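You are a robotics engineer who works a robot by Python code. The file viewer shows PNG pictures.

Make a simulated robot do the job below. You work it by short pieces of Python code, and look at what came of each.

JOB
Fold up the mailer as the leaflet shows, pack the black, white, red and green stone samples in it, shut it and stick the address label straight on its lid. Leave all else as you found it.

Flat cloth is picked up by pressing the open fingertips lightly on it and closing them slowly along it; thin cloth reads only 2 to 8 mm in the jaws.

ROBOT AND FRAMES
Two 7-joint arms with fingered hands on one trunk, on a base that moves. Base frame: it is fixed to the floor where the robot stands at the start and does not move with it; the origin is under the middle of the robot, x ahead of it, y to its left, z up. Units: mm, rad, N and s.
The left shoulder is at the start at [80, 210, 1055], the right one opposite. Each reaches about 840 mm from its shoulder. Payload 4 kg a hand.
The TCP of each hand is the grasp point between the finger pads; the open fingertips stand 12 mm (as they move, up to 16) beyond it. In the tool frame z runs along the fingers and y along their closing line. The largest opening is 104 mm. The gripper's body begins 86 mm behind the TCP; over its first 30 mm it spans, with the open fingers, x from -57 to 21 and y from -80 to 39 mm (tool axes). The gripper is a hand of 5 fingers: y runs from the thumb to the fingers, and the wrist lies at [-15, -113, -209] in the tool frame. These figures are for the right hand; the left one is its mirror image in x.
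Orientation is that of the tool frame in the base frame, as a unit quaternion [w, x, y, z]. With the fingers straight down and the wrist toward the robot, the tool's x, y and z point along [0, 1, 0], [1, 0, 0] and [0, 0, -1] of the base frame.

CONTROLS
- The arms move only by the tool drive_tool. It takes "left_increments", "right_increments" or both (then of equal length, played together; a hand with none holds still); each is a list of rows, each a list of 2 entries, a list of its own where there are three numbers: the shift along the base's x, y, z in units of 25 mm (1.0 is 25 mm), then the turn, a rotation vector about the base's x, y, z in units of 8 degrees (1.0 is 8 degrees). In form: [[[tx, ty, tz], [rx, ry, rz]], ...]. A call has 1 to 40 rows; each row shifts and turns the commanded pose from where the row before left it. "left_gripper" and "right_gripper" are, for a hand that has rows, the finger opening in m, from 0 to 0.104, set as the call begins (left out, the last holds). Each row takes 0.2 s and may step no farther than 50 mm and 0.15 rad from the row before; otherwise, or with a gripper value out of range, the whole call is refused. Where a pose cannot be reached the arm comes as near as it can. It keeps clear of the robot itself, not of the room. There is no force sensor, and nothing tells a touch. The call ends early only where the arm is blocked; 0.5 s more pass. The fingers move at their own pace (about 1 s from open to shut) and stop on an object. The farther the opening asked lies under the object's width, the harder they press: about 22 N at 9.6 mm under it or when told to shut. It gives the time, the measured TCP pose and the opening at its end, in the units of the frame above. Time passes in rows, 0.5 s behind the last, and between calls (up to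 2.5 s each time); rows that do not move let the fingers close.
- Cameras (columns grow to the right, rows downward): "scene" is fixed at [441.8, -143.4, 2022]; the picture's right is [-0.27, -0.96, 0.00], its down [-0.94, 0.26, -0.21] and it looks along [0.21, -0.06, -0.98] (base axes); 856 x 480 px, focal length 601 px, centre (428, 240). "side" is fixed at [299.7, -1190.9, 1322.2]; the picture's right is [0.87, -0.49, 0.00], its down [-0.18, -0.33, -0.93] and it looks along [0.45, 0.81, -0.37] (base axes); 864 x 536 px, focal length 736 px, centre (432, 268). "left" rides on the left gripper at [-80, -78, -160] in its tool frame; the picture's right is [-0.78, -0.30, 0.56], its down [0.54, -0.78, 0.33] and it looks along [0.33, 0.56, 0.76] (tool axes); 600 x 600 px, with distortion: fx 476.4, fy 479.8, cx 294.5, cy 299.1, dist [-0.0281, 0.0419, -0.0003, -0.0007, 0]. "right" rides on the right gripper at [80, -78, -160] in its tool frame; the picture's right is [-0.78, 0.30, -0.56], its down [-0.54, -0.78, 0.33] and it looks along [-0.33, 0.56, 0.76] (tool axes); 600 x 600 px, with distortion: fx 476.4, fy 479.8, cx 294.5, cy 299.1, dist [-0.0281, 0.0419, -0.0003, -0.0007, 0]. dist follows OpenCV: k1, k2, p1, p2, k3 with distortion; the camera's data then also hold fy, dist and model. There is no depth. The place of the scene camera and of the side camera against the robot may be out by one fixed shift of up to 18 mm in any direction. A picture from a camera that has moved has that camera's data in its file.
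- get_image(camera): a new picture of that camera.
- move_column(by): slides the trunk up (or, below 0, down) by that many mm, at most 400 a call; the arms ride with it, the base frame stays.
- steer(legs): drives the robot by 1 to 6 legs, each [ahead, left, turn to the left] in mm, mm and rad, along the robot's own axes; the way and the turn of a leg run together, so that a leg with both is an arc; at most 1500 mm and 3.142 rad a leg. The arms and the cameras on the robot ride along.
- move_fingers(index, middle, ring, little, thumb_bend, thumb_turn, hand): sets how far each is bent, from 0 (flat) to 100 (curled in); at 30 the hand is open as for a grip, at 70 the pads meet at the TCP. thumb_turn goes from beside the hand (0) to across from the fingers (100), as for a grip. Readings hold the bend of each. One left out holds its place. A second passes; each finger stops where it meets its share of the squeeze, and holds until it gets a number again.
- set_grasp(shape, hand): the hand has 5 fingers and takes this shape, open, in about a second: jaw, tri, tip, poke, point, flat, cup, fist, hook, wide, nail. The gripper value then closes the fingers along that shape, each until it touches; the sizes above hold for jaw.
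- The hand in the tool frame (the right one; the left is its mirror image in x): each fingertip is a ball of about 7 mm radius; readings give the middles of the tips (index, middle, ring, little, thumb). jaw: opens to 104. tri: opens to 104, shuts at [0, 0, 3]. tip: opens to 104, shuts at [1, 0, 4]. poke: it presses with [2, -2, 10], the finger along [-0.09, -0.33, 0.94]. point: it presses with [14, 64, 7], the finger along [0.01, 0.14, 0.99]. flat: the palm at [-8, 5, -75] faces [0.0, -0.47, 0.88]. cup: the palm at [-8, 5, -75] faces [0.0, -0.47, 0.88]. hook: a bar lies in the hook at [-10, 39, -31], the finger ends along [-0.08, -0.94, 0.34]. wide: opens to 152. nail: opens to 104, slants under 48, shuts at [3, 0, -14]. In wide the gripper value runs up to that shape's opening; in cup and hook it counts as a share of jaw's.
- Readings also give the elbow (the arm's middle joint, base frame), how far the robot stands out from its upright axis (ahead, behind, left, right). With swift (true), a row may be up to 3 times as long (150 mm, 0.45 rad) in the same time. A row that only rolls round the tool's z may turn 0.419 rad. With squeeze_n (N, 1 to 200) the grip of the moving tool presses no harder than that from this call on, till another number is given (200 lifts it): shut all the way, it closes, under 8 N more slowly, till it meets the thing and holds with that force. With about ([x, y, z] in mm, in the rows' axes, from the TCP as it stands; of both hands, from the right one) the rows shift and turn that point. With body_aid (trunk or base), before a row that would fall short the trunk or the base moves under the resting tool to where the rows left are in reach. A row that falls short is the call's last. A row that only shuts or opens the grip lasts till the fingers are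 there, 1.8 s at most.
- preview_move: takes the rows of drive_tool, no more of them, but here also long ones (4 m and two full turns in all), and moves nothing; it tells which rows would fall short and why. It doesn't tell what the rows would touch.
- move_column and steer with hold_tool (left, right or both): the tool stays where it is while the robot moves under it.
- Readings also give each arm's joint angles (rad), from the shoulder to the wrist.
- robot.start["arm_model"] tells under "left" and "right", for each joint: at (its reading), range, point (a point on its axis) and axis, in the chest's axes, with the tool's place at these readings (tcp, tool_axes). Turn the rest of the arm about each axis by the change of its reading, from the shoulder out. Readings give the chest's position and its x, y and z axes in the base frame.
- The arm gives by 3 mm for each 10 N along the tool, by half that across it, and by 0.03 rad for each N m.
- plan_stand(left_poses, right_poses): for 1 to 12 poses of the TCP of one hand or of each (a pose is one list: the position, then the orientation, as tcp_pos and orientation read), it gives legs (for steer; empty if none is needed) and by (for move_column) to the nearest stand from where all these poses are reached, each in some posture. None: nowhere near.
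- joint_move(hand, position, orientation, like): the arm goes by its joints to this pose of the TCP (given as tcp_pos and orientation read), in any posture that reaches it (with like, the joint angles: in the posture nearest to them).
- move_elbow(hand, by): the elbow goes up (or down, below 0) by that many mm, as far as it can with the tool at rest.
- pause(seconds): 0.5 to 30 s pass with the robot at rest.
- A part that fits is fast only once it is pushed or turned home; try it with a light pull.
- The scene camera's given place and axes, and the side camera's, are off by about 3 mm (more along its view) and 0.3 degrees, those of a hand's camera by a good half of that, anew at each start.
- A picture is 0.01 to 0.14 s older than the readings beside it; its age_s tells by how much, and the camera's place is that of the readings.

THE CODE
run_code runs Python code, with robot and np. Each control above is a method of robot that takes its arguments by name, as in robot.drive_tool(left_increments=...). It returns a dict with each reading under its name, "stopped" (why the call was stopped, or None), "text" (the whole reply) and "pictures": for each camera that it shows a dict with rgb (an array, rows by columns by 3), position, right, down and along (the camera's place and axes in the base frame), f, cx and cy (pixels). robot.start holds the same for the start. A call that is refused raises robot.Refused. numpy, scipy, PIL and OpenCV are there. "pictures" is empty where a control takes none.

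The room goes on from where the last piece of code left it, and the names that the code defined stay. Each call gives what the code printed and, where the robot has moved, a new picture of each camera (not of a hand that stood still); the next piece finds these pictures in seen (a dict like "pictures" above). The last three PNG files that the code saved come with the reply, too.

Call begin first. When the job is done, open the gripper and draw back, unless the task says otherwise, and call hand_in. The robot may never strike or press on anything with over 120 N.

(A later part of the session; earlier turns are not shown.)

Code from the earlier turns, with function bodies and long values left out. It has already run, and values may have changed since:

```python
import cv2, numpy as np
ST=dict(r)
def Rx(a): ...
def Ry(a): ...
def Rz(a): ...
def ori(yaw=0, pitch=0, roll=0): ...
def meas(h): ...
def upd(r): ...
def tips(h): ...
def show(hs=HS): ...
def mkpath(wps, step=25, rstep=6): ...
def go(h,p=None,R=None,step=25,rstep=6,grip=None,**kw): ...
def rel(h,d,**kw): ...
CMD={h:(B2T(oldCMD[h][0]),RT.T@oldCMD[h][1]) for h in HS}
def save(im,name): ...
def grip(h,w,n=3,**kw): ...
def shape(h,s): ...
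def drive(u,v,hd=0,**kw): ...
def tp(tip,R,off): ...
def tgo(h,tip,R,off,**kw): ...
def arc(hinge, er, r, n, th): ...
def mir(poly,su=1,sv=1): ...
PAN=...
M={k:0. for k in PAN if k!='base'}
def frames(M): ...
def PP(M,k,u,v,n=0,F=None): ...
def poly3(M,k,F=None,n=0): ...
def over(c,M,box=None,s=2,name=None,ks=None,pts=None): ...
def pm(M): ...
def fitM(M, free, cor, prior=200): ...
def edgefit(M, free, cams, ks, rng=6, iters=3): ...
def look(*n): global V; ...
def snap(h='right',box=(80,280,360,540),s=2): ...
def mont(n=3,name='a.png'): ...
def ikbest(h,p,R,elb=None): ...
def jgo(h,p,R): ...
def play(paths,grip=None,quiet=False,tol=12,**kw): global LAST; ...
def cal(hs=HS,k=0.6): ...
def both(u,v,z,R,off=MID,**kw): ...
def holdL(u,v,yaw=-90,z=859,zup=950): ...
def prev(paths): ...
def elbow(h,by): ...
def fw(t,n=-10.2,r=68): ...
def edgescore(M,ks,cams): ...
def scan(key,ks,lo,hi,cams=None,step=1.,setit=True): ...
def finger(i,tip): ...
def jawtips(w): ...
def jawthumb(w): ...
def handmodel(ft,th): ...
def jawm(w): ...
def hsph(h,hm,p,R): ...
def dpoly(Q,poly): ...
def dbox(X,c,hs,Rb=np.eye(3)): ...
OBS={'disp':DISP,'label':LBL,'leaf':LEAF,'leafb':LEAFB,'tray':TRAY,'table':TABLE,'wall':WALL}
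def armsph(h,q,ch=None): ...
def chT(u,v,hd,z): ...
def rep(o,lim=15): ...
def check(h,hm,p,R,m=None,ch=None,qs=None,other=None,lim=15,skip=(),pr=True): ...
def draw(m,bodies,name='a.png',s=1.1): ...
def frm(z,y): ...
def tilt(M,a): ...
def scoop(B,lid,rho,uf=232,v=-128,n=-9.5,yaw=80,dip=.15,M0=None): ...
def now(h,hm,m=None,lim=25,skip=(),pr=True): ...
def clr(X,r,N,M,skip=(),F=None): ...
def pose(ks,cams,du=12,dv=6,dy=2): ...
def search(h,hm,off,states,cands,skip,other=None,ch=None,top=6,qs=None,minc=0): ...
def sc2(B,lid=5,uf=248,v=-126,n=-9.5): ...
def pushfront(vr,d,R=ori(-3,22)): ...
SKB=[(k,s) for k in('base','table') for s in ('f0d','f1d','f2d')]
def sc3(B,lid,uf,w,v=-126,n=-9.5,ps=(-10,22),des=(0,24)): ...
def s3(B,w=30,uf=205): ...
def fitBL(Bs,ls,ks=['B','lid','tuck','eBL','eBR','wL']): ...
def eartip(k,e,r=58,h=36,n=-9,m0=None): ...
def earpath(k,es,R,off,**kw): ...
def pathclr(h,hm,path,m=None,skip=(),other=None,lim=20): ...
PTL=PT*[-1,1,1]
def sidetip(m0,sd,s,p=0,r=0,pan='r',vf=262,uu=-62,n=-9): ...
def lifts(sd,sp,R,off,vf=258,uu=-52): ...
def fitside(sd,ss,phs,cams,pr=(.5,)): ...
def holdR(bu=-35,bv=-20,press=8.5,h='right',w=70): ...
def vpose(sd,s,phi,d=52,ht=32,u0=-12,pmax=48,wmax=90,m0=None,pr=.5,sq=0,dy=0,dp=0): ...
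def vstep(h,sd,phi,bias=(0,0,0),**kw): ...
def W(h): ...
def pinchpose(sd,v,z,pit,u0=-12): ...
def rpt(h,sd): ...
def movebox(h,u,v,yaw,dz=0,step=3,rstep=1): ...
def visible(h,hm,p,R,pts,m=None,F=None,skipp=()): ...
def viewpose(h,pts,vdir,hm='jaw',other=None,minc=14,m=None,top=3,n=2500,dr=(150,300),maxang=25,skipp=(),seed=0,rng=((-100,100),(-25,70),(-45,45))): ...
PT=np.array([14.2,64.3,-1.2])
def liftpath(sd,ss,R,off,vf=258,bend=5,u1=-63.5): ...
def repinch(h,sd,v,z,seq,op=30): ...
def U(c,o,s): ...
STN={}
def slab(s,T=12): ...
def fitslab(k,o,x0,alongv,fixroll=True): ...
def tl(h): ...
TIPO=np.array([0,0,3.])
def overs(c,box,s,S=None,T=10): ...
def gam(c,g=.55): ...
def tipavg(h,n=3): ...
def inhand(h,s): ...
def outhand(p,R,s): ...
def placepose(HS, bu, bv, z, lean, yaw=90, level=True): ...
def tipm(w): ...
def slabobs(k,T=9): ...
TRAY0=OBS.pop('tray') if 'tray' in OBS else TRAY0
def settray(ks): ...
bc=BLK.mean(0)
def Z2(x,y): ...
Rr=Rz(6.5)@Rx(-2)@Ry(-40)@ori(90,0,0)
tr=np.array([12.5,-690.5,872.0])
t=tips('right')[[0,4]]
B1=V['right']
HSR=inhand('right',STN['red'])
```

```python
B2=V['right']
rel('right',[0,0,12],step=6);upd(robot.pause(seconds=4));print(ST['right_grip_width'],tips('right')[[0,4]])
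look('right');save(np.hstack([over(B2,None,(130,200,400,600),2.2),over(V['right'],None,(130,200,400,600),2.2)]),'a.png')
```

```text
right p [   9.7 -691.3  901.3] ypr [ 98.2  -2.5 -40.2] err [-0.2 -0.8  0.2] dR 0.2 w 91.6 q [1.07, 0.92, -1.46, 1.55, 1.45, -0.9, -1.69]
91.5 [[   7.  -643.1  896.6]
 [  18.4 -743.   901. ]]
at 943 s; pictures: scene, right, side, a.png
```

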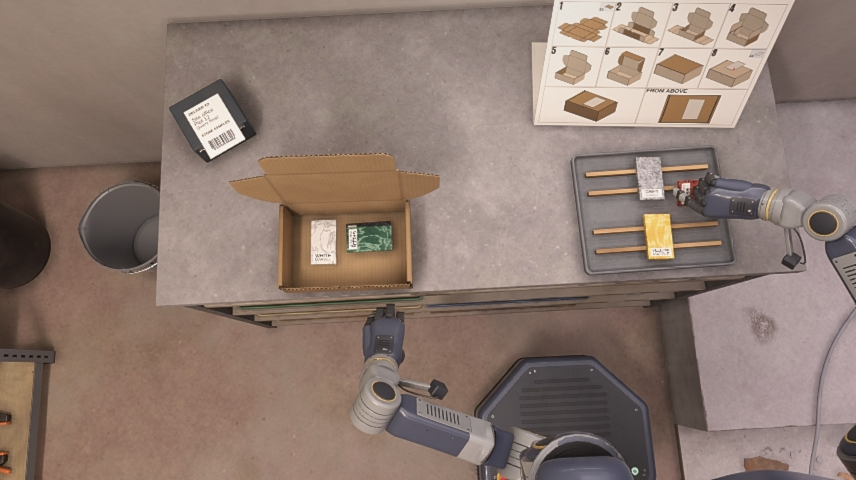

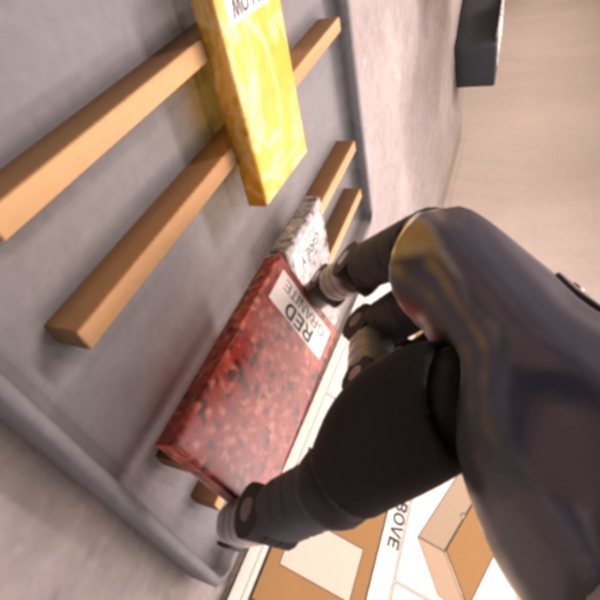

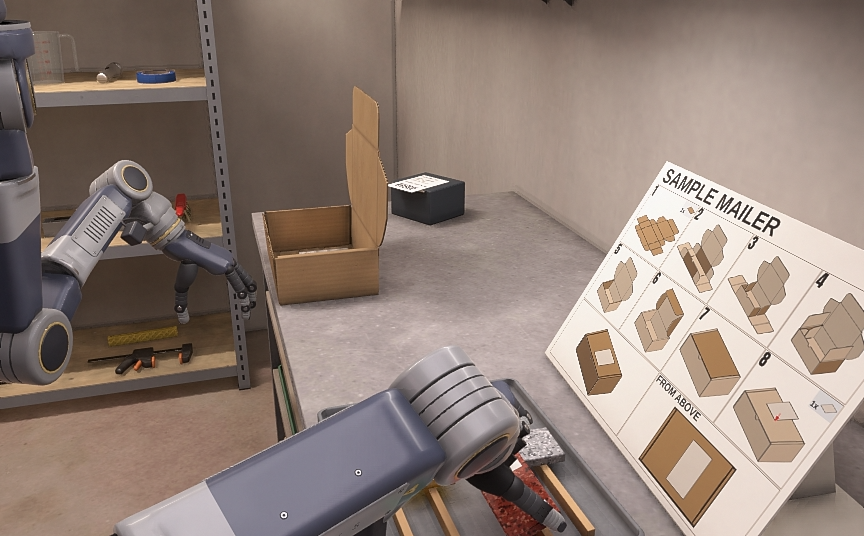

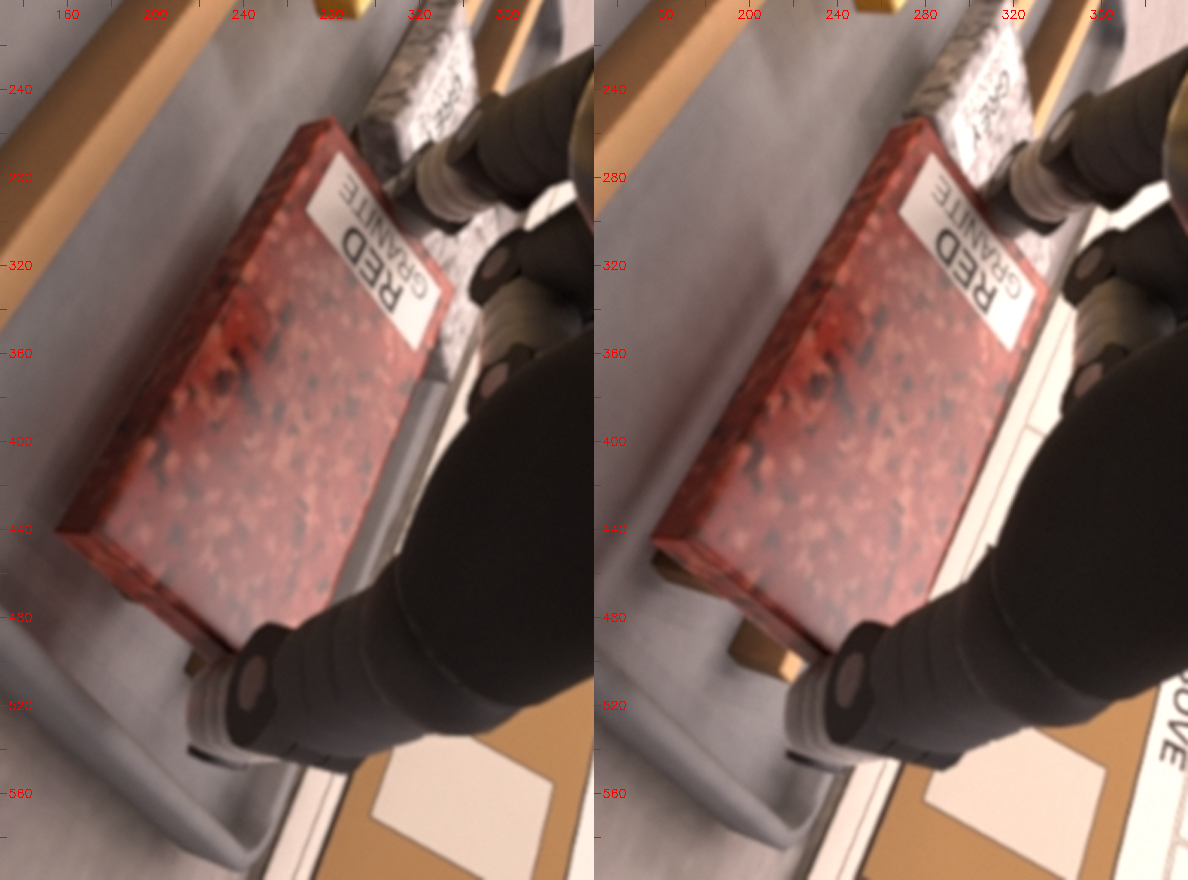

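```python
rel('right',[-45,0,85],step=15,quiet=True)
drive(-600,-140)
look('scene');c=V['scene']
Rb=frames(M)['base'][0];Rp=Rb@Ry(1)@HSR['R'].T
s0=outhand(np.zeros(3),Rp,HSR);print(s0['c'],np.degrees(np.arcsin(s0['R'][2,0])))
pp=np.array([bc[0]-6,bc[1]-1,872+10.5])-s0['c'];print(pp)
path=mkpath([{'right':(pp+[-40,-120,115],Rp)},{'right':(pp+[-30,0,115],Rp)},{'right':(pp+[-8,0,75],Rp)},{'right':(pp+[0,0,16],Rp)}],step=18,rstep=4)
pathclr('right',tipm(88),path['right'],lim=30)
check('right',tipm(100),pp,Rp,lim=25)
print([int(slab(outhand(p,R,HSR),10)[:,2].min()) for p,R in path['right']])
```

```text
base (array([-599.4, -141.6]), np.float64(-0.6388461699566045))
[-6.2 -0.4  1. ] -1.0000000000000027
[-41.  -33.7 881.5]
right 24 rows: rR/td@21:17 pR/td@21:17 eBR/td@21:19 lid/f3p@23:20 sR/td@23:23 B/td@23:27
right [-41. -34. 882.] ik 0 [0.0, 0.9, -1.0, 1.0, 1.2, -1.0, -1.2] rR/td:11 eBR/td:13 sR/td:17 base/td:17 pR/tb:19 lid/f3p:20 table/td:20 B/f3p:20
[969, 971, 973, 975, 977, 979, 981, 983, 985, 987, 987, 987, 987, 987, 987, 987, 987, 973, 960, 947, 932, 917, 902, 888]
at 947 s; pictures: scene, right, left, side
```

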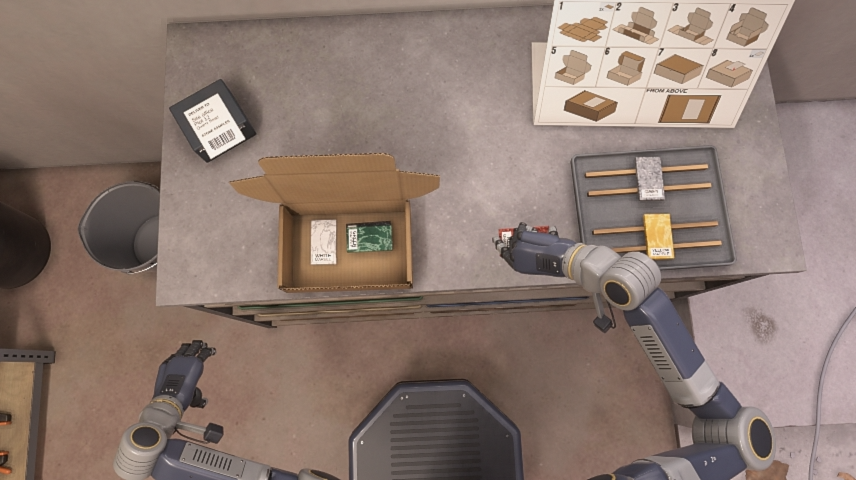

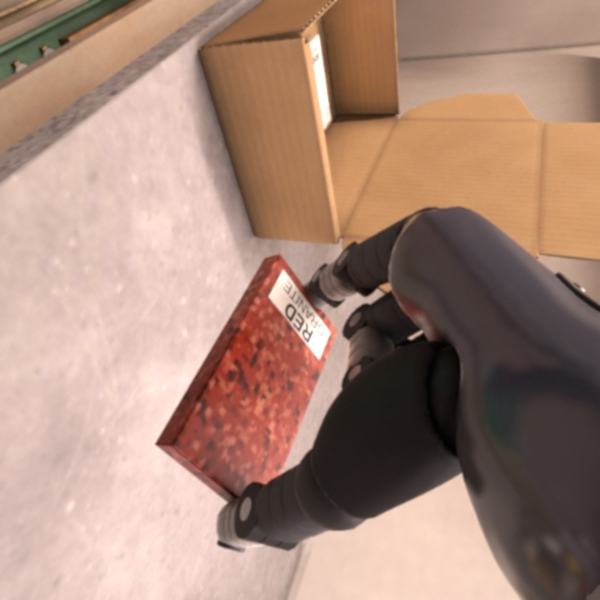

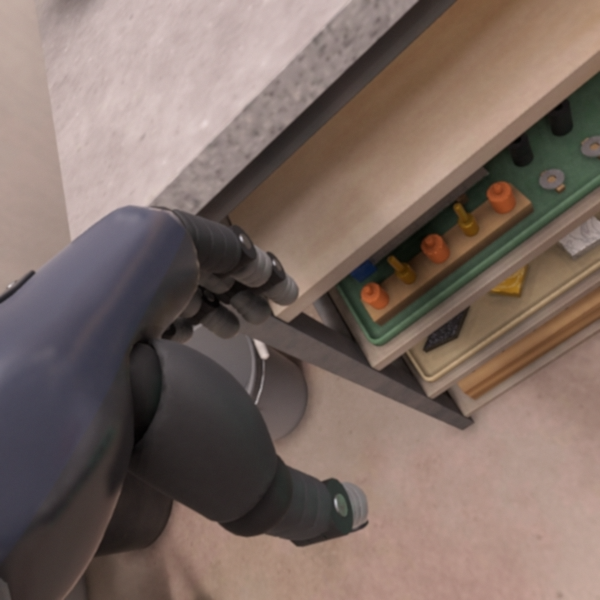

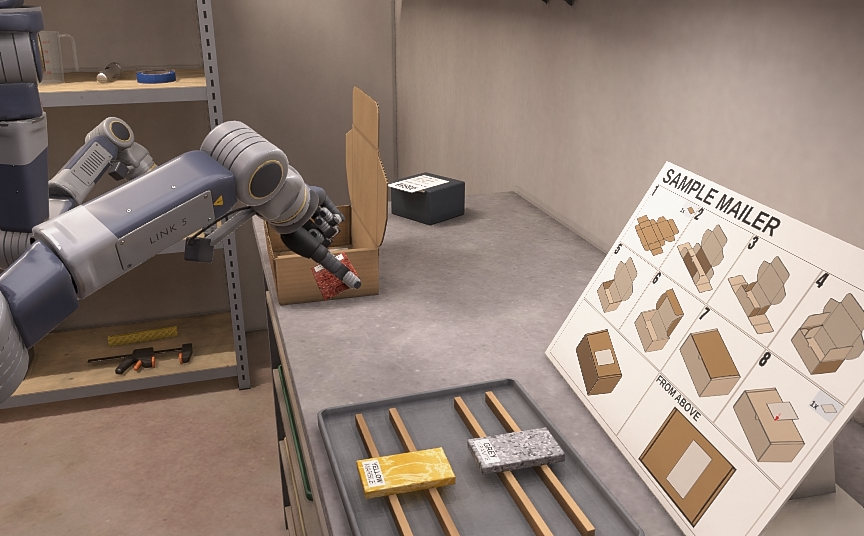

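```python
play({'right':path['right'][:20]},quiet=True);cal('right')
go('right',pp+[0,0,16],Rp,step=10);cal('right');print(tips('right')[[0,4]])
look('right');save(V['right']['rgb'],'a.png')
rel('right',[0,0,-11],step=3);print(tips('right')[[0,4]])
```

```text
right p [-41.4 -34.1 899.1] ypr [ 99.7   1.2 -21.8] err [-0.4 -0.4  1.6] dR 0.3 w 91.5 q [0.13, 1.12, -1.34, 1.1, 1.41, -0.87, -1.09]
[[-49.1  14.2 895.6]
 [-29.2 -85.7 896.3]]
right p [-42.8 -32.7 887.1] ypr [ 99.7   1.2 -21.8] err [-1.6  1.3 -0.4] dR 0.1 w 91.5 q [0.12, 1.11, -1.35, 1.08, 1.42, -0.84, -1.11]
[[-50.5  15.6 883.6]
 [-31.  -83.4 883.7]]
at 955 s; pictures: scene, right, side, a.png
```

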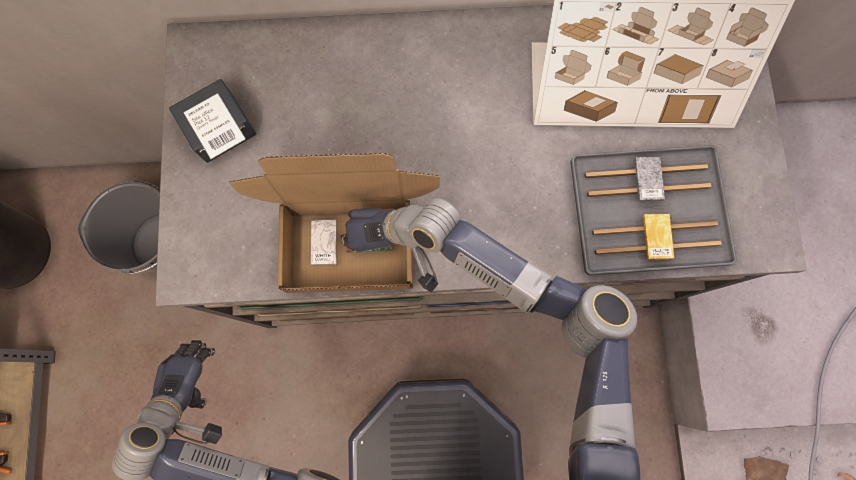

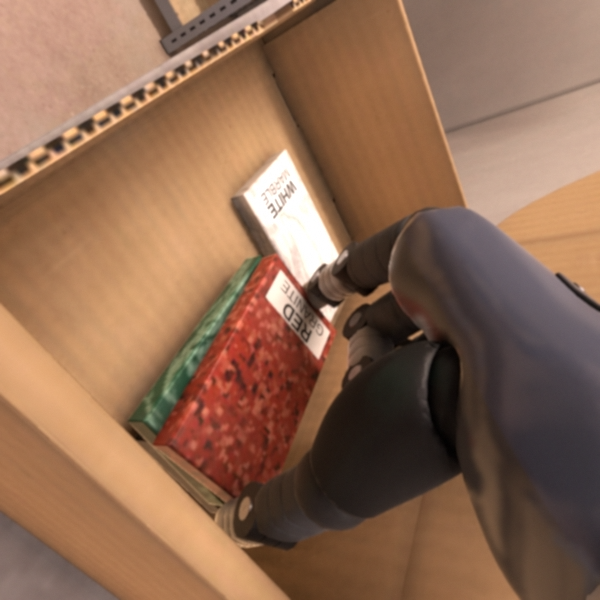

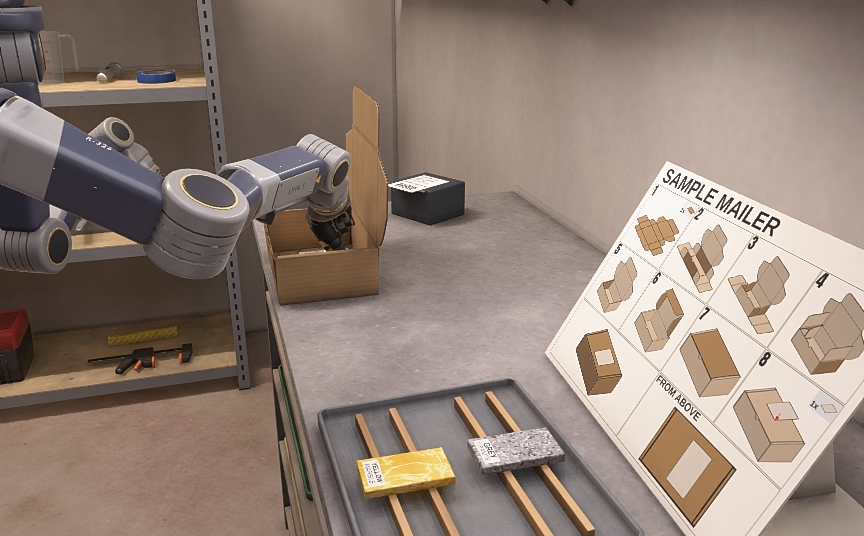

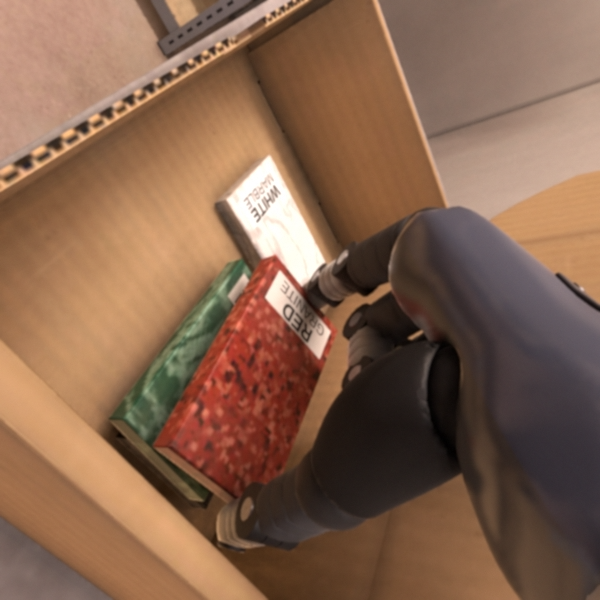

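```python
rel('right',[0,0,-4],step=2);print(tips('right')[[0,4]])
grip('right',97,n=7,squeeze_n=200);print(tips('right')[[0,4]])
rel('right',[0,0,20],step=7,quiet=True);rel('right',[-25,0,95],step=20,quiet=True)
look('right');save(V['right']['rgb'],'a.png')
go('right',[-170,-200,1030],ori(30,0,0))
look('scene','side','left','right')
save(over(V['scene'],M,(200,130,460,310),4),'b.png')
print({k:PAN[k] for k in ('lid','tuck','wL','wR','B','F')})
```

```text
right p [-41.2 -33.  884.7] ypr [ 99.7   1.2 -21.8] err [-0.   1.   1.2] dR 0.1 w 91.5 q [0.12, 1.1, -1.35, 1.07, 1.42, -0.84, -1.12]
[[-48.9  15.3 881.2]
 [-29.4 -83.7 881.3]]
[[-48.7  16.5 880.6]
 [-29.2 -87.8 880. ]]
right p [-170.5 -198.7 1029.1] ypr [29.9  0.3  0.2] err [-0.5  1.3 -0.9] dR 0.4 w 95.1 q [0.65, 1.22, -1.31, 2.08, 0.92, -1.49, 0.74]
{'lid': ('B', (157, 0), (1, 0), [(157, 112), (311, 112), (311, -112), (157, -112)]), 'tuck': ('lid', (311, 0), (1, 0), [(311, 107), (365, 107), (378, 102), (383, 89), (383, -89), (378, -102), (365, -107), (311, -107)]), 'wL': ('lid', (0, 112), (0, 1), [(160, 112), (161, 122), (166, 135), (176, 148), (190, 160), (225, 181), (280, 181), (303, 112)]), 'wR': ('lid', (0, -112), (0, -1), [(160, -112), (161, -122), (166, -135), (176, -148), (190, -160), (225, -181), (280, -181), (303, -112)]), 'B': ('base', (78.5, 0), (1, 0), [(78.5, 119.5), (157, 119.5), (157, -119.5), (78.5, -119.5)]), 'F': ('base', (-78.5, 0), (-1, 0), [(-78.5, 119.5), (-157, 119.5), (-157, 11), (-146, 0), (-157, -11), (-157, -119.5), (-78.5, -119.5)])}
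at 964 s; pictures: scene, right, side, a.png, b.png
```

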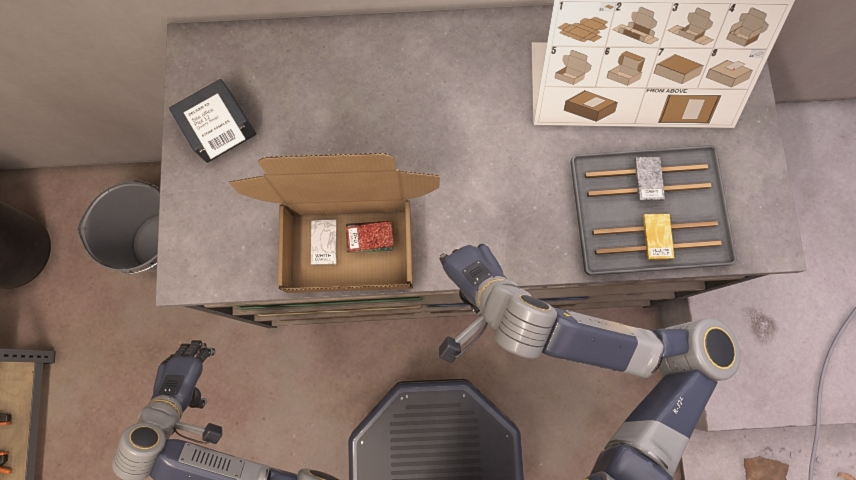

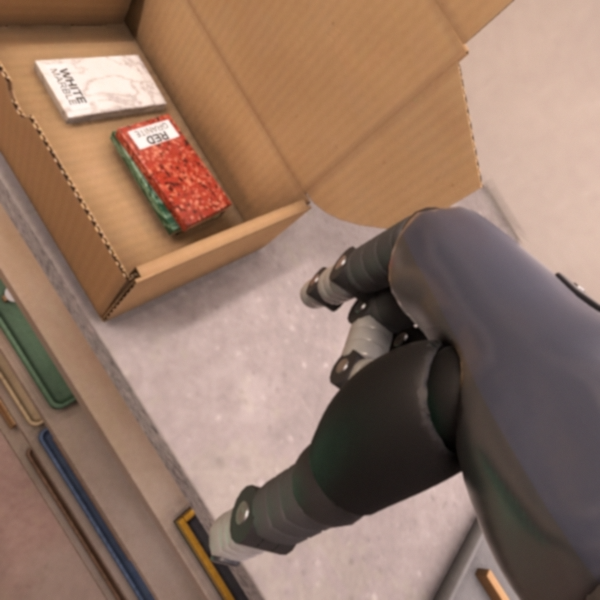

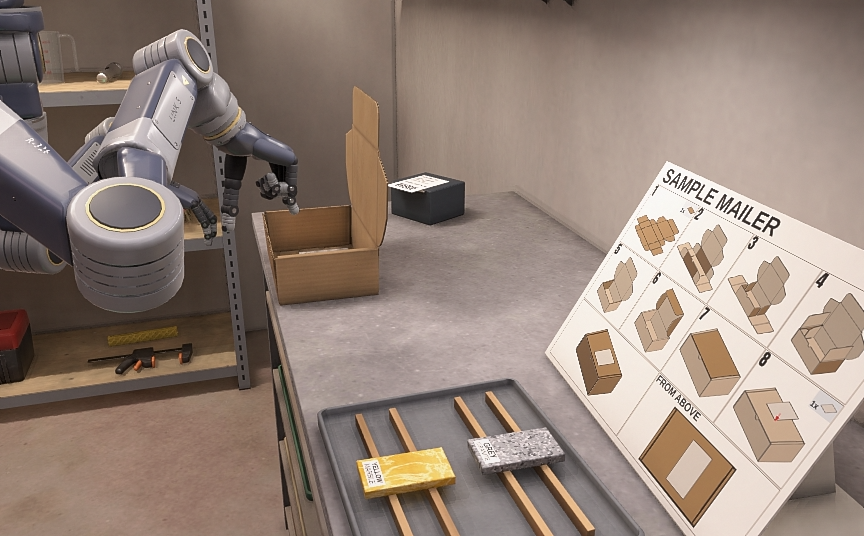

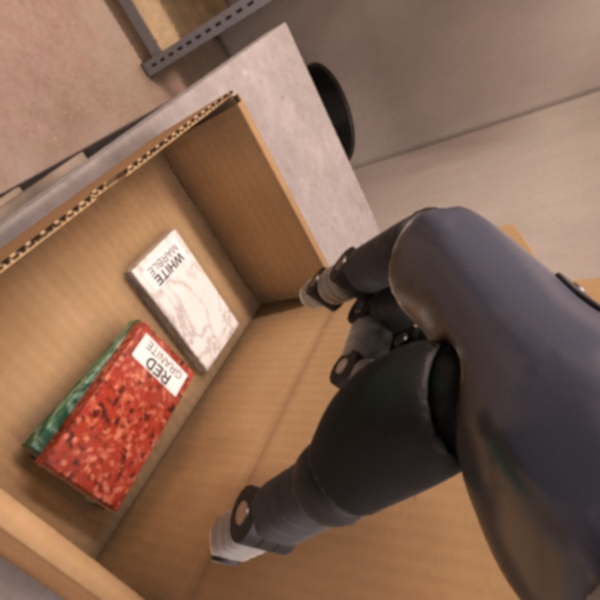

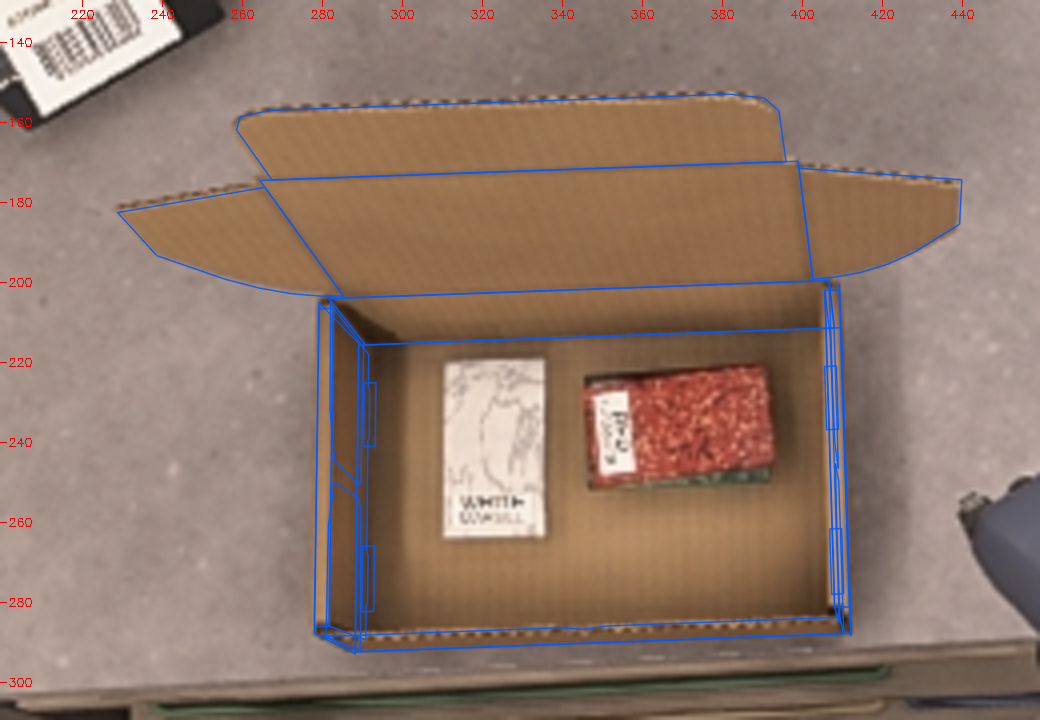

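```python
settray([]);[OBS.pop(k) for k in list(OBS) if k.startswith('tr')];OBS['tray']=TRAY0
def stoneobs():
    Rb,tb=frames(M)['base']
    OBS['white']=(tb+Rb@[20,52,6.5],np.array([45,24.5,5]),Rb);OBS['stack']=(tb+Rb@[29,-41,16.5],np.array([31,47,15]),Rb)
stoneobs()
print(PT,PTL,SKB)
def wtip(sd,w,r=72,d0=60,d1=47,n=-9,m0=None):
    sv=1 if sd=='L' else -1;m={**(m0 or M),'w'+sd:w};d=d0+(d1-d0)*max(w,0)/130
    return m,PP(m,'w'+sd,157+r,sv*(112+d),n)
CH=chT(-590,7,0,1222)
def hold2(h,bu=-47,bv=25,lean=6,w=100):
    sv=1 if h=='right' else -1;R=frames(M)['base'][0]@Ry(-lean)@ori(90*sv,0,0)
    return tp(PP(M,'base',bu,bv,1.5+7.5),R,TIPO),R
SKT=(('base','td'),('base','f0d'),('table','td'),('table','f0d'))
for lean in (0,6,10):
    hb,qh=check('right',tipm(100),*hold2('right',-45,20,lean),ch=CH,skip=SKT,lim=20)
hb,qh=check('right',tipm(100),*hold2('right',-45,20,6),ch=CH,skip=SKT,lim=20)
st=[wtip('L',w) for w in (0,30,60,90,110,135)]
cands=[(y,p,r) for y in range(-70,21,10) for p in range(-10,51,15) for r in range(-80,-19,15)]
search('left','point',PTL,st,cands,(('wL','f0d'),),other=hb,ch=CH,top=10)
```

```text
[14.2 64.3 -1.2] [-14.5  64.7  -1.6] [('base', 'f0d'), ('base', 'f1d'), ('base', 'f2d'), ('table', 'f0d'), ('table', 'f1d'), ('table', 'f2d')]
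right [-119.   28.  864.] ik 0 [0.3, 0.8, -1.1, 1.3, 1.2, -1.3, -0.9] white/f0d:13 base/f0m:16 F/palm:18 table/f0m:19 stack/f2m:20
right [-119.   28.  863.] ik 0 [0.4, 0.8, -1.2, 1.4, 1.1, -1.2, -0.9] F/palm:10 white/f0d:13 base/f0m:15 table/f0m:18
right [-119.   28.  863.] ik 0 [0.4, 0.8, -1.2, 1.5, 1.1, -1.2, -0.8] F/palm:4 white/f0d:13 base/f0m:15 table/f0m:18
right [-119.   28.  863.] ik 0 [0.4, 0.8, -1.2, 1.4, 1.1, -1.2, -0.9] F/palm:10 white/f0d:13 base/f0m:15 table/f0m:18
(-60, 50, -80) 7 wL/f0m [[0.7, 0.6, -0.5, 1.0, 1.8, -1.4, -0.2], [0.8, 0.4, -0.7, 1.3, 1.8, -1.3, -0.1]]
(0, -10, -80) 7 wL/f0m [[0.8, 0.6, -0.5, 1.1, 1.7, -1.4, 0.0], [0.9, 0.4, -0.7, 1.5, 1.6, -1.3, 0.2]]
(-30, 20, -80) 7 wL/f0m [[0.7, 0.6, -0.5, 1.0, 1.8, -1.4, -0.1], [0.8, 0.4, -0.7, 1.4, 1.7, -1.2, 0.0]]
(0, -10, -65) 6 wL/f0m [[0.8, 0.7, -0.6, 1.3, 1.5, -1.4, 0.1], [0.9, 0.5, -0.8, 1.6, 1.4, -1.3, 0.3]]
(-60, 50, -65) 6 wL/f0m [[0.7, 0.6, -0.4, 0.9, 1.8, -1.4, -0.5], [0.8, 0.4, -0.6, 1.3, 1.8, -1.3, -0.4]]
(-30, 20, -65) 6 wL/f0m [[0.8, 0.6, -0.6, 1.1, 1.6, -1.4, -0.2], [0.9, 0.4, -0.7, 1.5, 1.5, -1.2, -0.0]]
(-50, 35, -65) 6 wL/f0m [[0.7, 0.7, -0.5, 0.9, 1.7, -1.5, -0.4], [0.8, 0.5, -0.7, 1.3, 1.7, -1.3, -0.2]]
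(-40, 35, -80) 6 wL/f0m [[0.8, 0.5, -0.5, 1.1, 1.8, -1.3, -0.1], [0.9, 0.3, -0.7, 1.5, 1.7, -1.2, -0.0]]
(-10, 5, -80) 6 wL/f0m [[0.8, 0.5, -0.6, 1.2, 1.7, -1.3, 0.0], [0.9, 0.3, -0.8, 1.5, 1.6, -1.2, 0.1]]
(-20, 5, -80) 6 wL/f0m [[0.7, 0.7, -0.5, 0.9, 1.7, -1.5, -0.1], [0.8, 0.5, -0.7, 1.3, 1.7, -1.3, 0.1]]
at 964 s; pictures: none, as the robot has not moved
```

```python
RWL=ori(-22,10,-65)
for w in (0,45,90,135): check('left','point',tp(wtip('L',w)[1],RWL,PTL),RWL,m=wtip('L',w)[0],ch=CH,other=hb,skip=(('wL','f0d'),),lim=45)
go('right',[-200,-200,1060],ori(50,0,0),quiet=True)
drive(-590,7)
ph,Rh=hold2('right',-44,20,4)
path=mkpath([{'right':(ph+[-10,0,140],Rh)},{'right':(ph+[0,0,15],Rh)}])
pathclr('right',tipm(100),path['right'],lim=30)
show()
```

```text
left [-39. 197. 983.] ik 0 [0.8, 0.7, -0.6, 1.1, 1.6, -1.4, -0.1] wL/f0m:6
left [-81. 183. 985.] ik 0 [0.9, 0.6, -0.7, 1.4, 1.6, -1.4, -0.0] wL/f0m:14
left [-99. 147. 986.] ik 0 [0.9, 0.5, -0.7, 1.5, 1.5, -1.4, 0.0] wL/f0m:14 lid/f0d:42
left [-88. 111. 985.] ik 0 [0.9, 0.5, -0.7, 1.5, 1.5, -1.3, 0.1] wL/f0m:6 lid/f0m:25 pL/f3p:40 sL/f3p:40 rL/f3p:45
base (array([-588.4,    1.7]), np.float64(0.048703184200383956))
right 13 rows: base/td@12:15 white/f0d@12:15 F/tb@12:16 table/td@12:18 rL/f0m@12:29 pL/f0m@10:29
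left p [-300.4  451.2  830.4] ypr [-4.8  0.2 -0.1] err [0. 0. 0.] dR 0.0 w 79.8 q [1.78, 0.08, -0.59, 1.82, 0.66, -1.65, -1.14]
right p [-191.3  -47.4 1059.1] ypr [50.6  0.  -0.1] err [0. 0. 0.] dR 0.0 w 95.1 q [0.72, 1.26, -1.2, 2.1, 1.22, -1.44, 0.37]
at 967 s; pictures: scene, right, left, side
```

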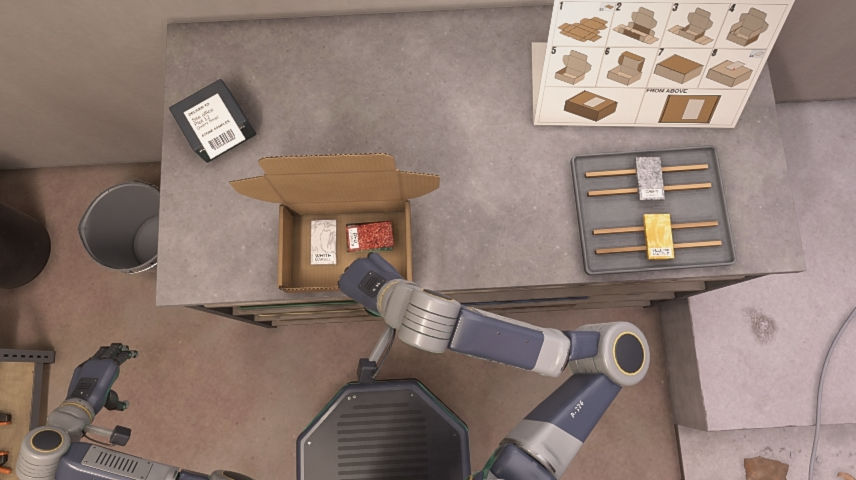

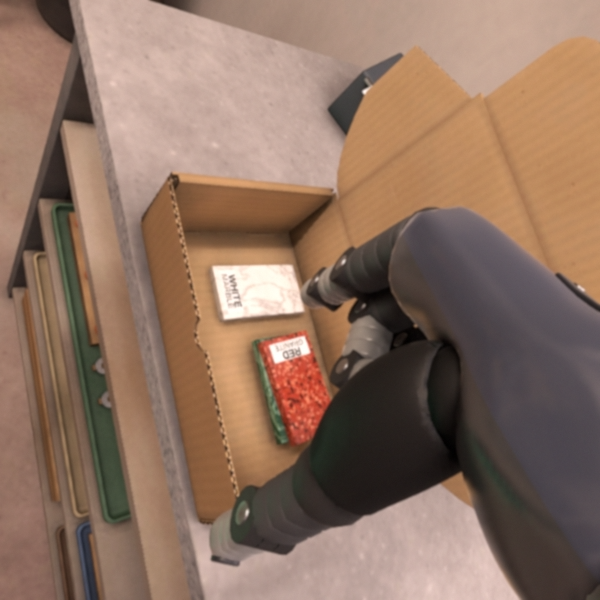

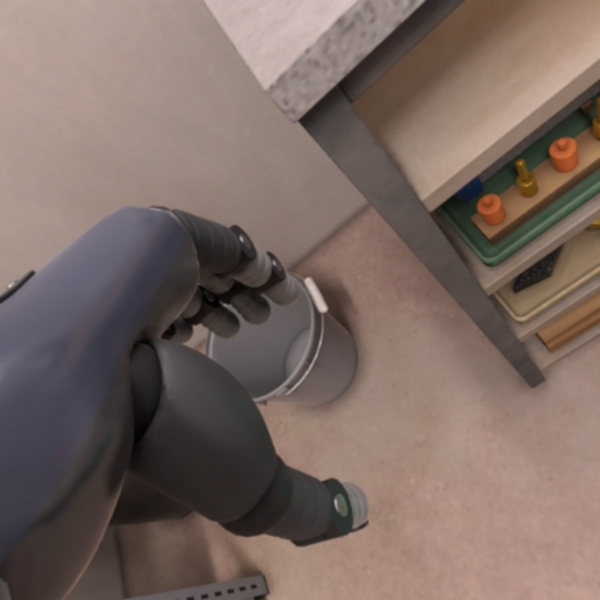

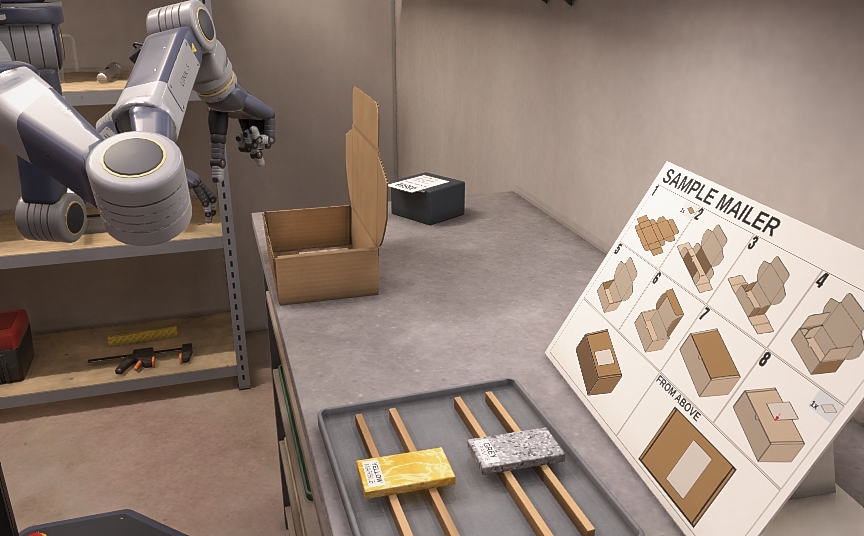

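```python
go('left',[-290,440,1030],quiet=True);shape('left','point')
t0=wtip('L',0,n=-18)[1];print(t0)
pre=tp(t0+[0,55,0],RWL,PTL)
pl=mkpath([{'left':(pre+[-60,40,30],RWL)},{'left':(pre,RWL)}]);pathclr('left','point',pl['left'],lim=50)
play(pl);cal('left')
def dohold(h,bu,bv,lean=4,press=8):
    p,R=hold2(h,bu,bv,lean)
    go(h,p+[-10,0,140],R,quiet=True,grip=96);cal(h);go(h,p+[0,0,12],R,quiet=True);cal(h)
    t=tips(h)[[0,4]];rel(h,[0,0,-(t[:,2].mean()-860.5)-press],step=4);print(tips(h)[[0,4]])
    return now(h,tipm(98),skip=SKT)
hb=dohold('right',-44,20)
look('scene','side','left','right');S6=dict(V)
save(over(V['left'],M,None,1.5),'a.png')
```

```text
[  31.2  178.3 1000.9]
left 16 rows: wL/f0d@15:40
left p [-29.5 250.5 985.1] ypr [-22.  10. -65.] err [ 0.2 -1.5  2.7] dR 0.0 w 96.0 q [0.86, 0.79, -0.64, 0.99, 1.71, -1.46, -0.2]
right p [-117.    28.6  862. ] ypr [89.2  0.2 -4.1] err [-0.3  1.4  4.9] dR 0.3 w 94.4 q [0.45, 0.96, -1.42, 1.4, 1.33, -1.05, -0.79]
[[-115.4   80.7  858.2]
 [-117.8  -28.8  860.2]]
right now: white/f0d:11 F/palm:13 base/f0m:14 table/f0m:17 stack/f2m:21
at 981 s; pictures: scene, right, left, side, a.png
```

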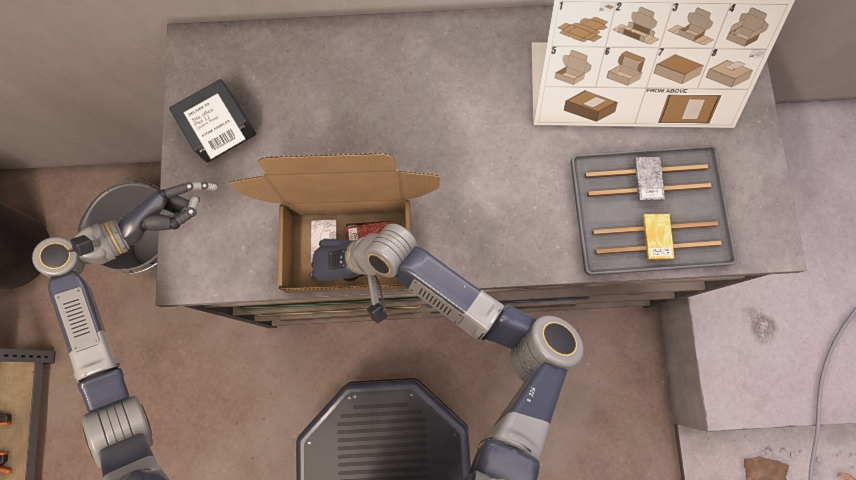

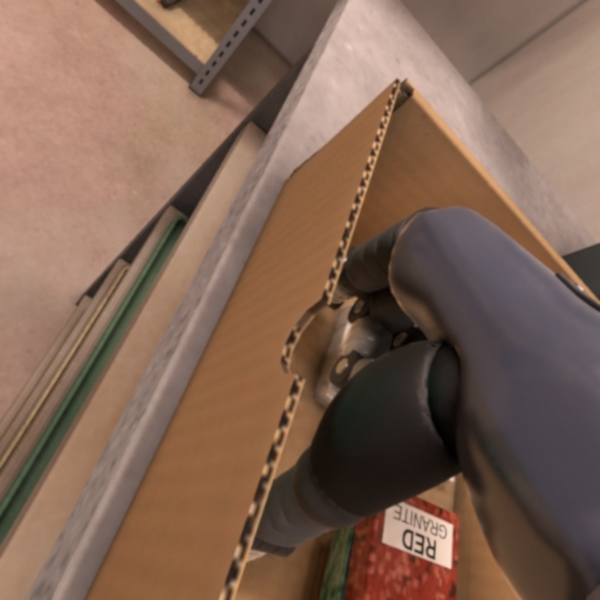

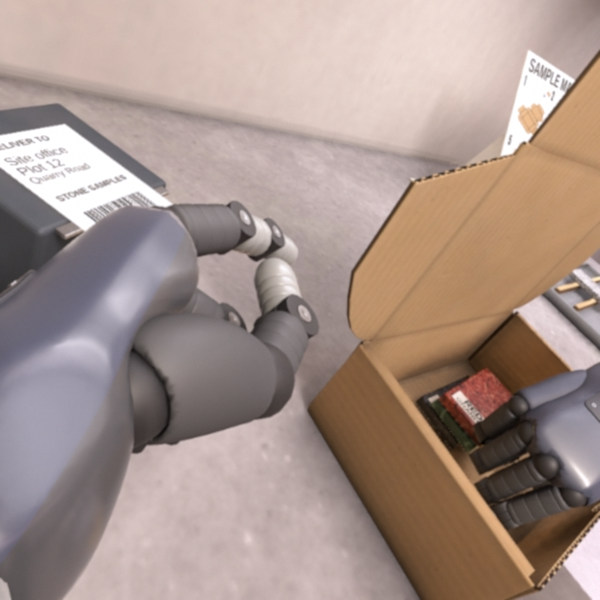

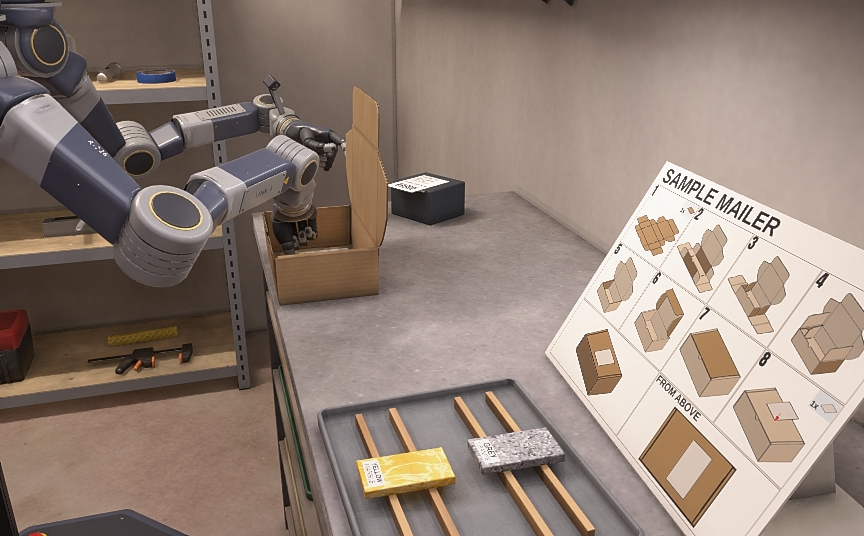

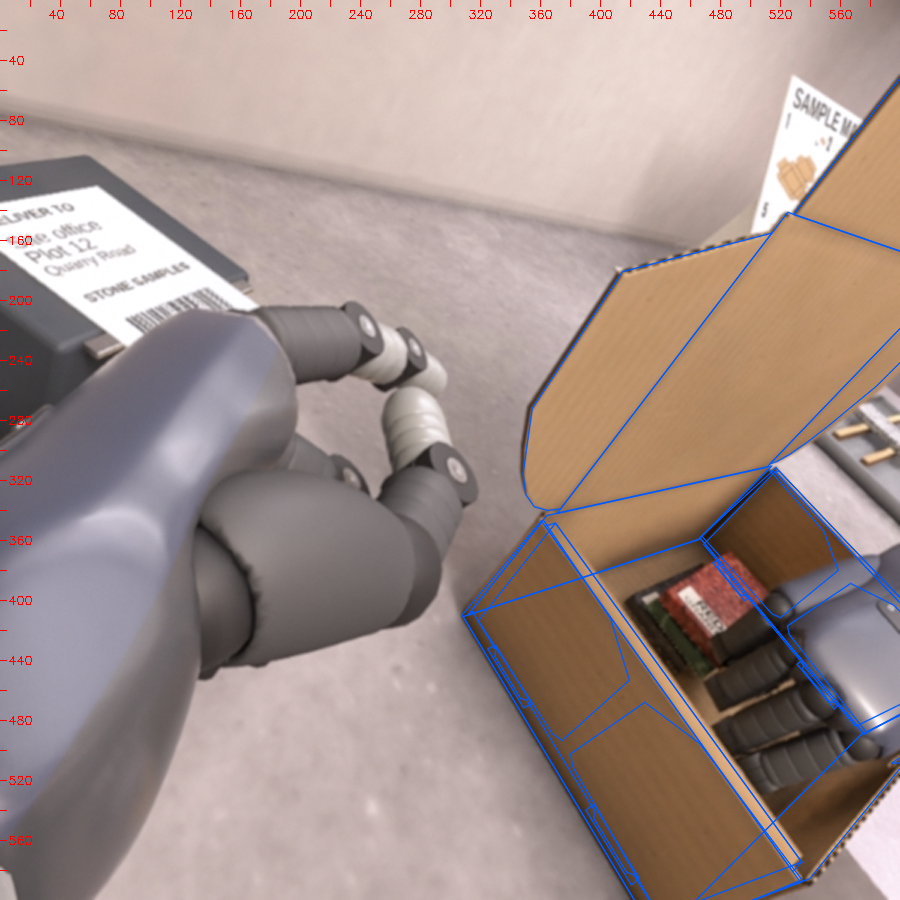

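```python
rel('right',[0,0,-3],step=2)
print(tl('left')[0] if callable(tl) else '')
tgo('left',t0,RWL,PTL,step=12,quiet=True);cal('left');print(tips('left')[0],t0)
def wpath(sd,ws,R,off,**kw): return [(tp(wtip(sd,w,**kw)[1],R,off),R) for w in ws]
tgo('left',wtip('L',0)[1],RWL,PTL,step=4,quiet=True)
play({'left':wpath('L',np.arange(4,61,4),RWL,PTL)});print(tips('left')[0],wtip('L',60)[1])
look('scene','side','left','right')
M['wL']=60;scan('lid',['lid','tuck','wR'],-15,35,['scene','side']);scan('wL',['wL'],20,90,['scene','left'])
save(over(V['scene'],M,(200,130,460,310),4),'b.png');save(over(V['left'],M,None,1.5),'a.png')
```

```text
right p [-116.8   29.2  860.6] ypr [89.2  0.  -4.3] err [-0.1  2.   6.5] dR 0.3 w 96.0 q [0.45, 0.96, -1.42, 1.39, 1.32, -1.05, -0.78]
[-13.8  62.3  -0.6]
[ 30.  178.2 997.5] [  31.2  178.3 1000.9]
left p [-92.5 173.2 985.2] ypr [-21.3   9.8 -65. ] err [-2.3  0.7 -0.3] dR 0.5 w 0.0 q [0.96, 0.51, -0.71, 1.44, 1.55, -1.4, -0.01]
[ -33.2  154.2 1002.2] [ -29.3  153.8 1004.1]
lid [(8.0, 70.2), (33.0, 23.2), (22.0, 11.3)]
wL [(54.0, 27.5), (39.0, 13.4), (29.0, 1.8)]
at 989 s; pictures: scene, left, side, b.png, a.png
```

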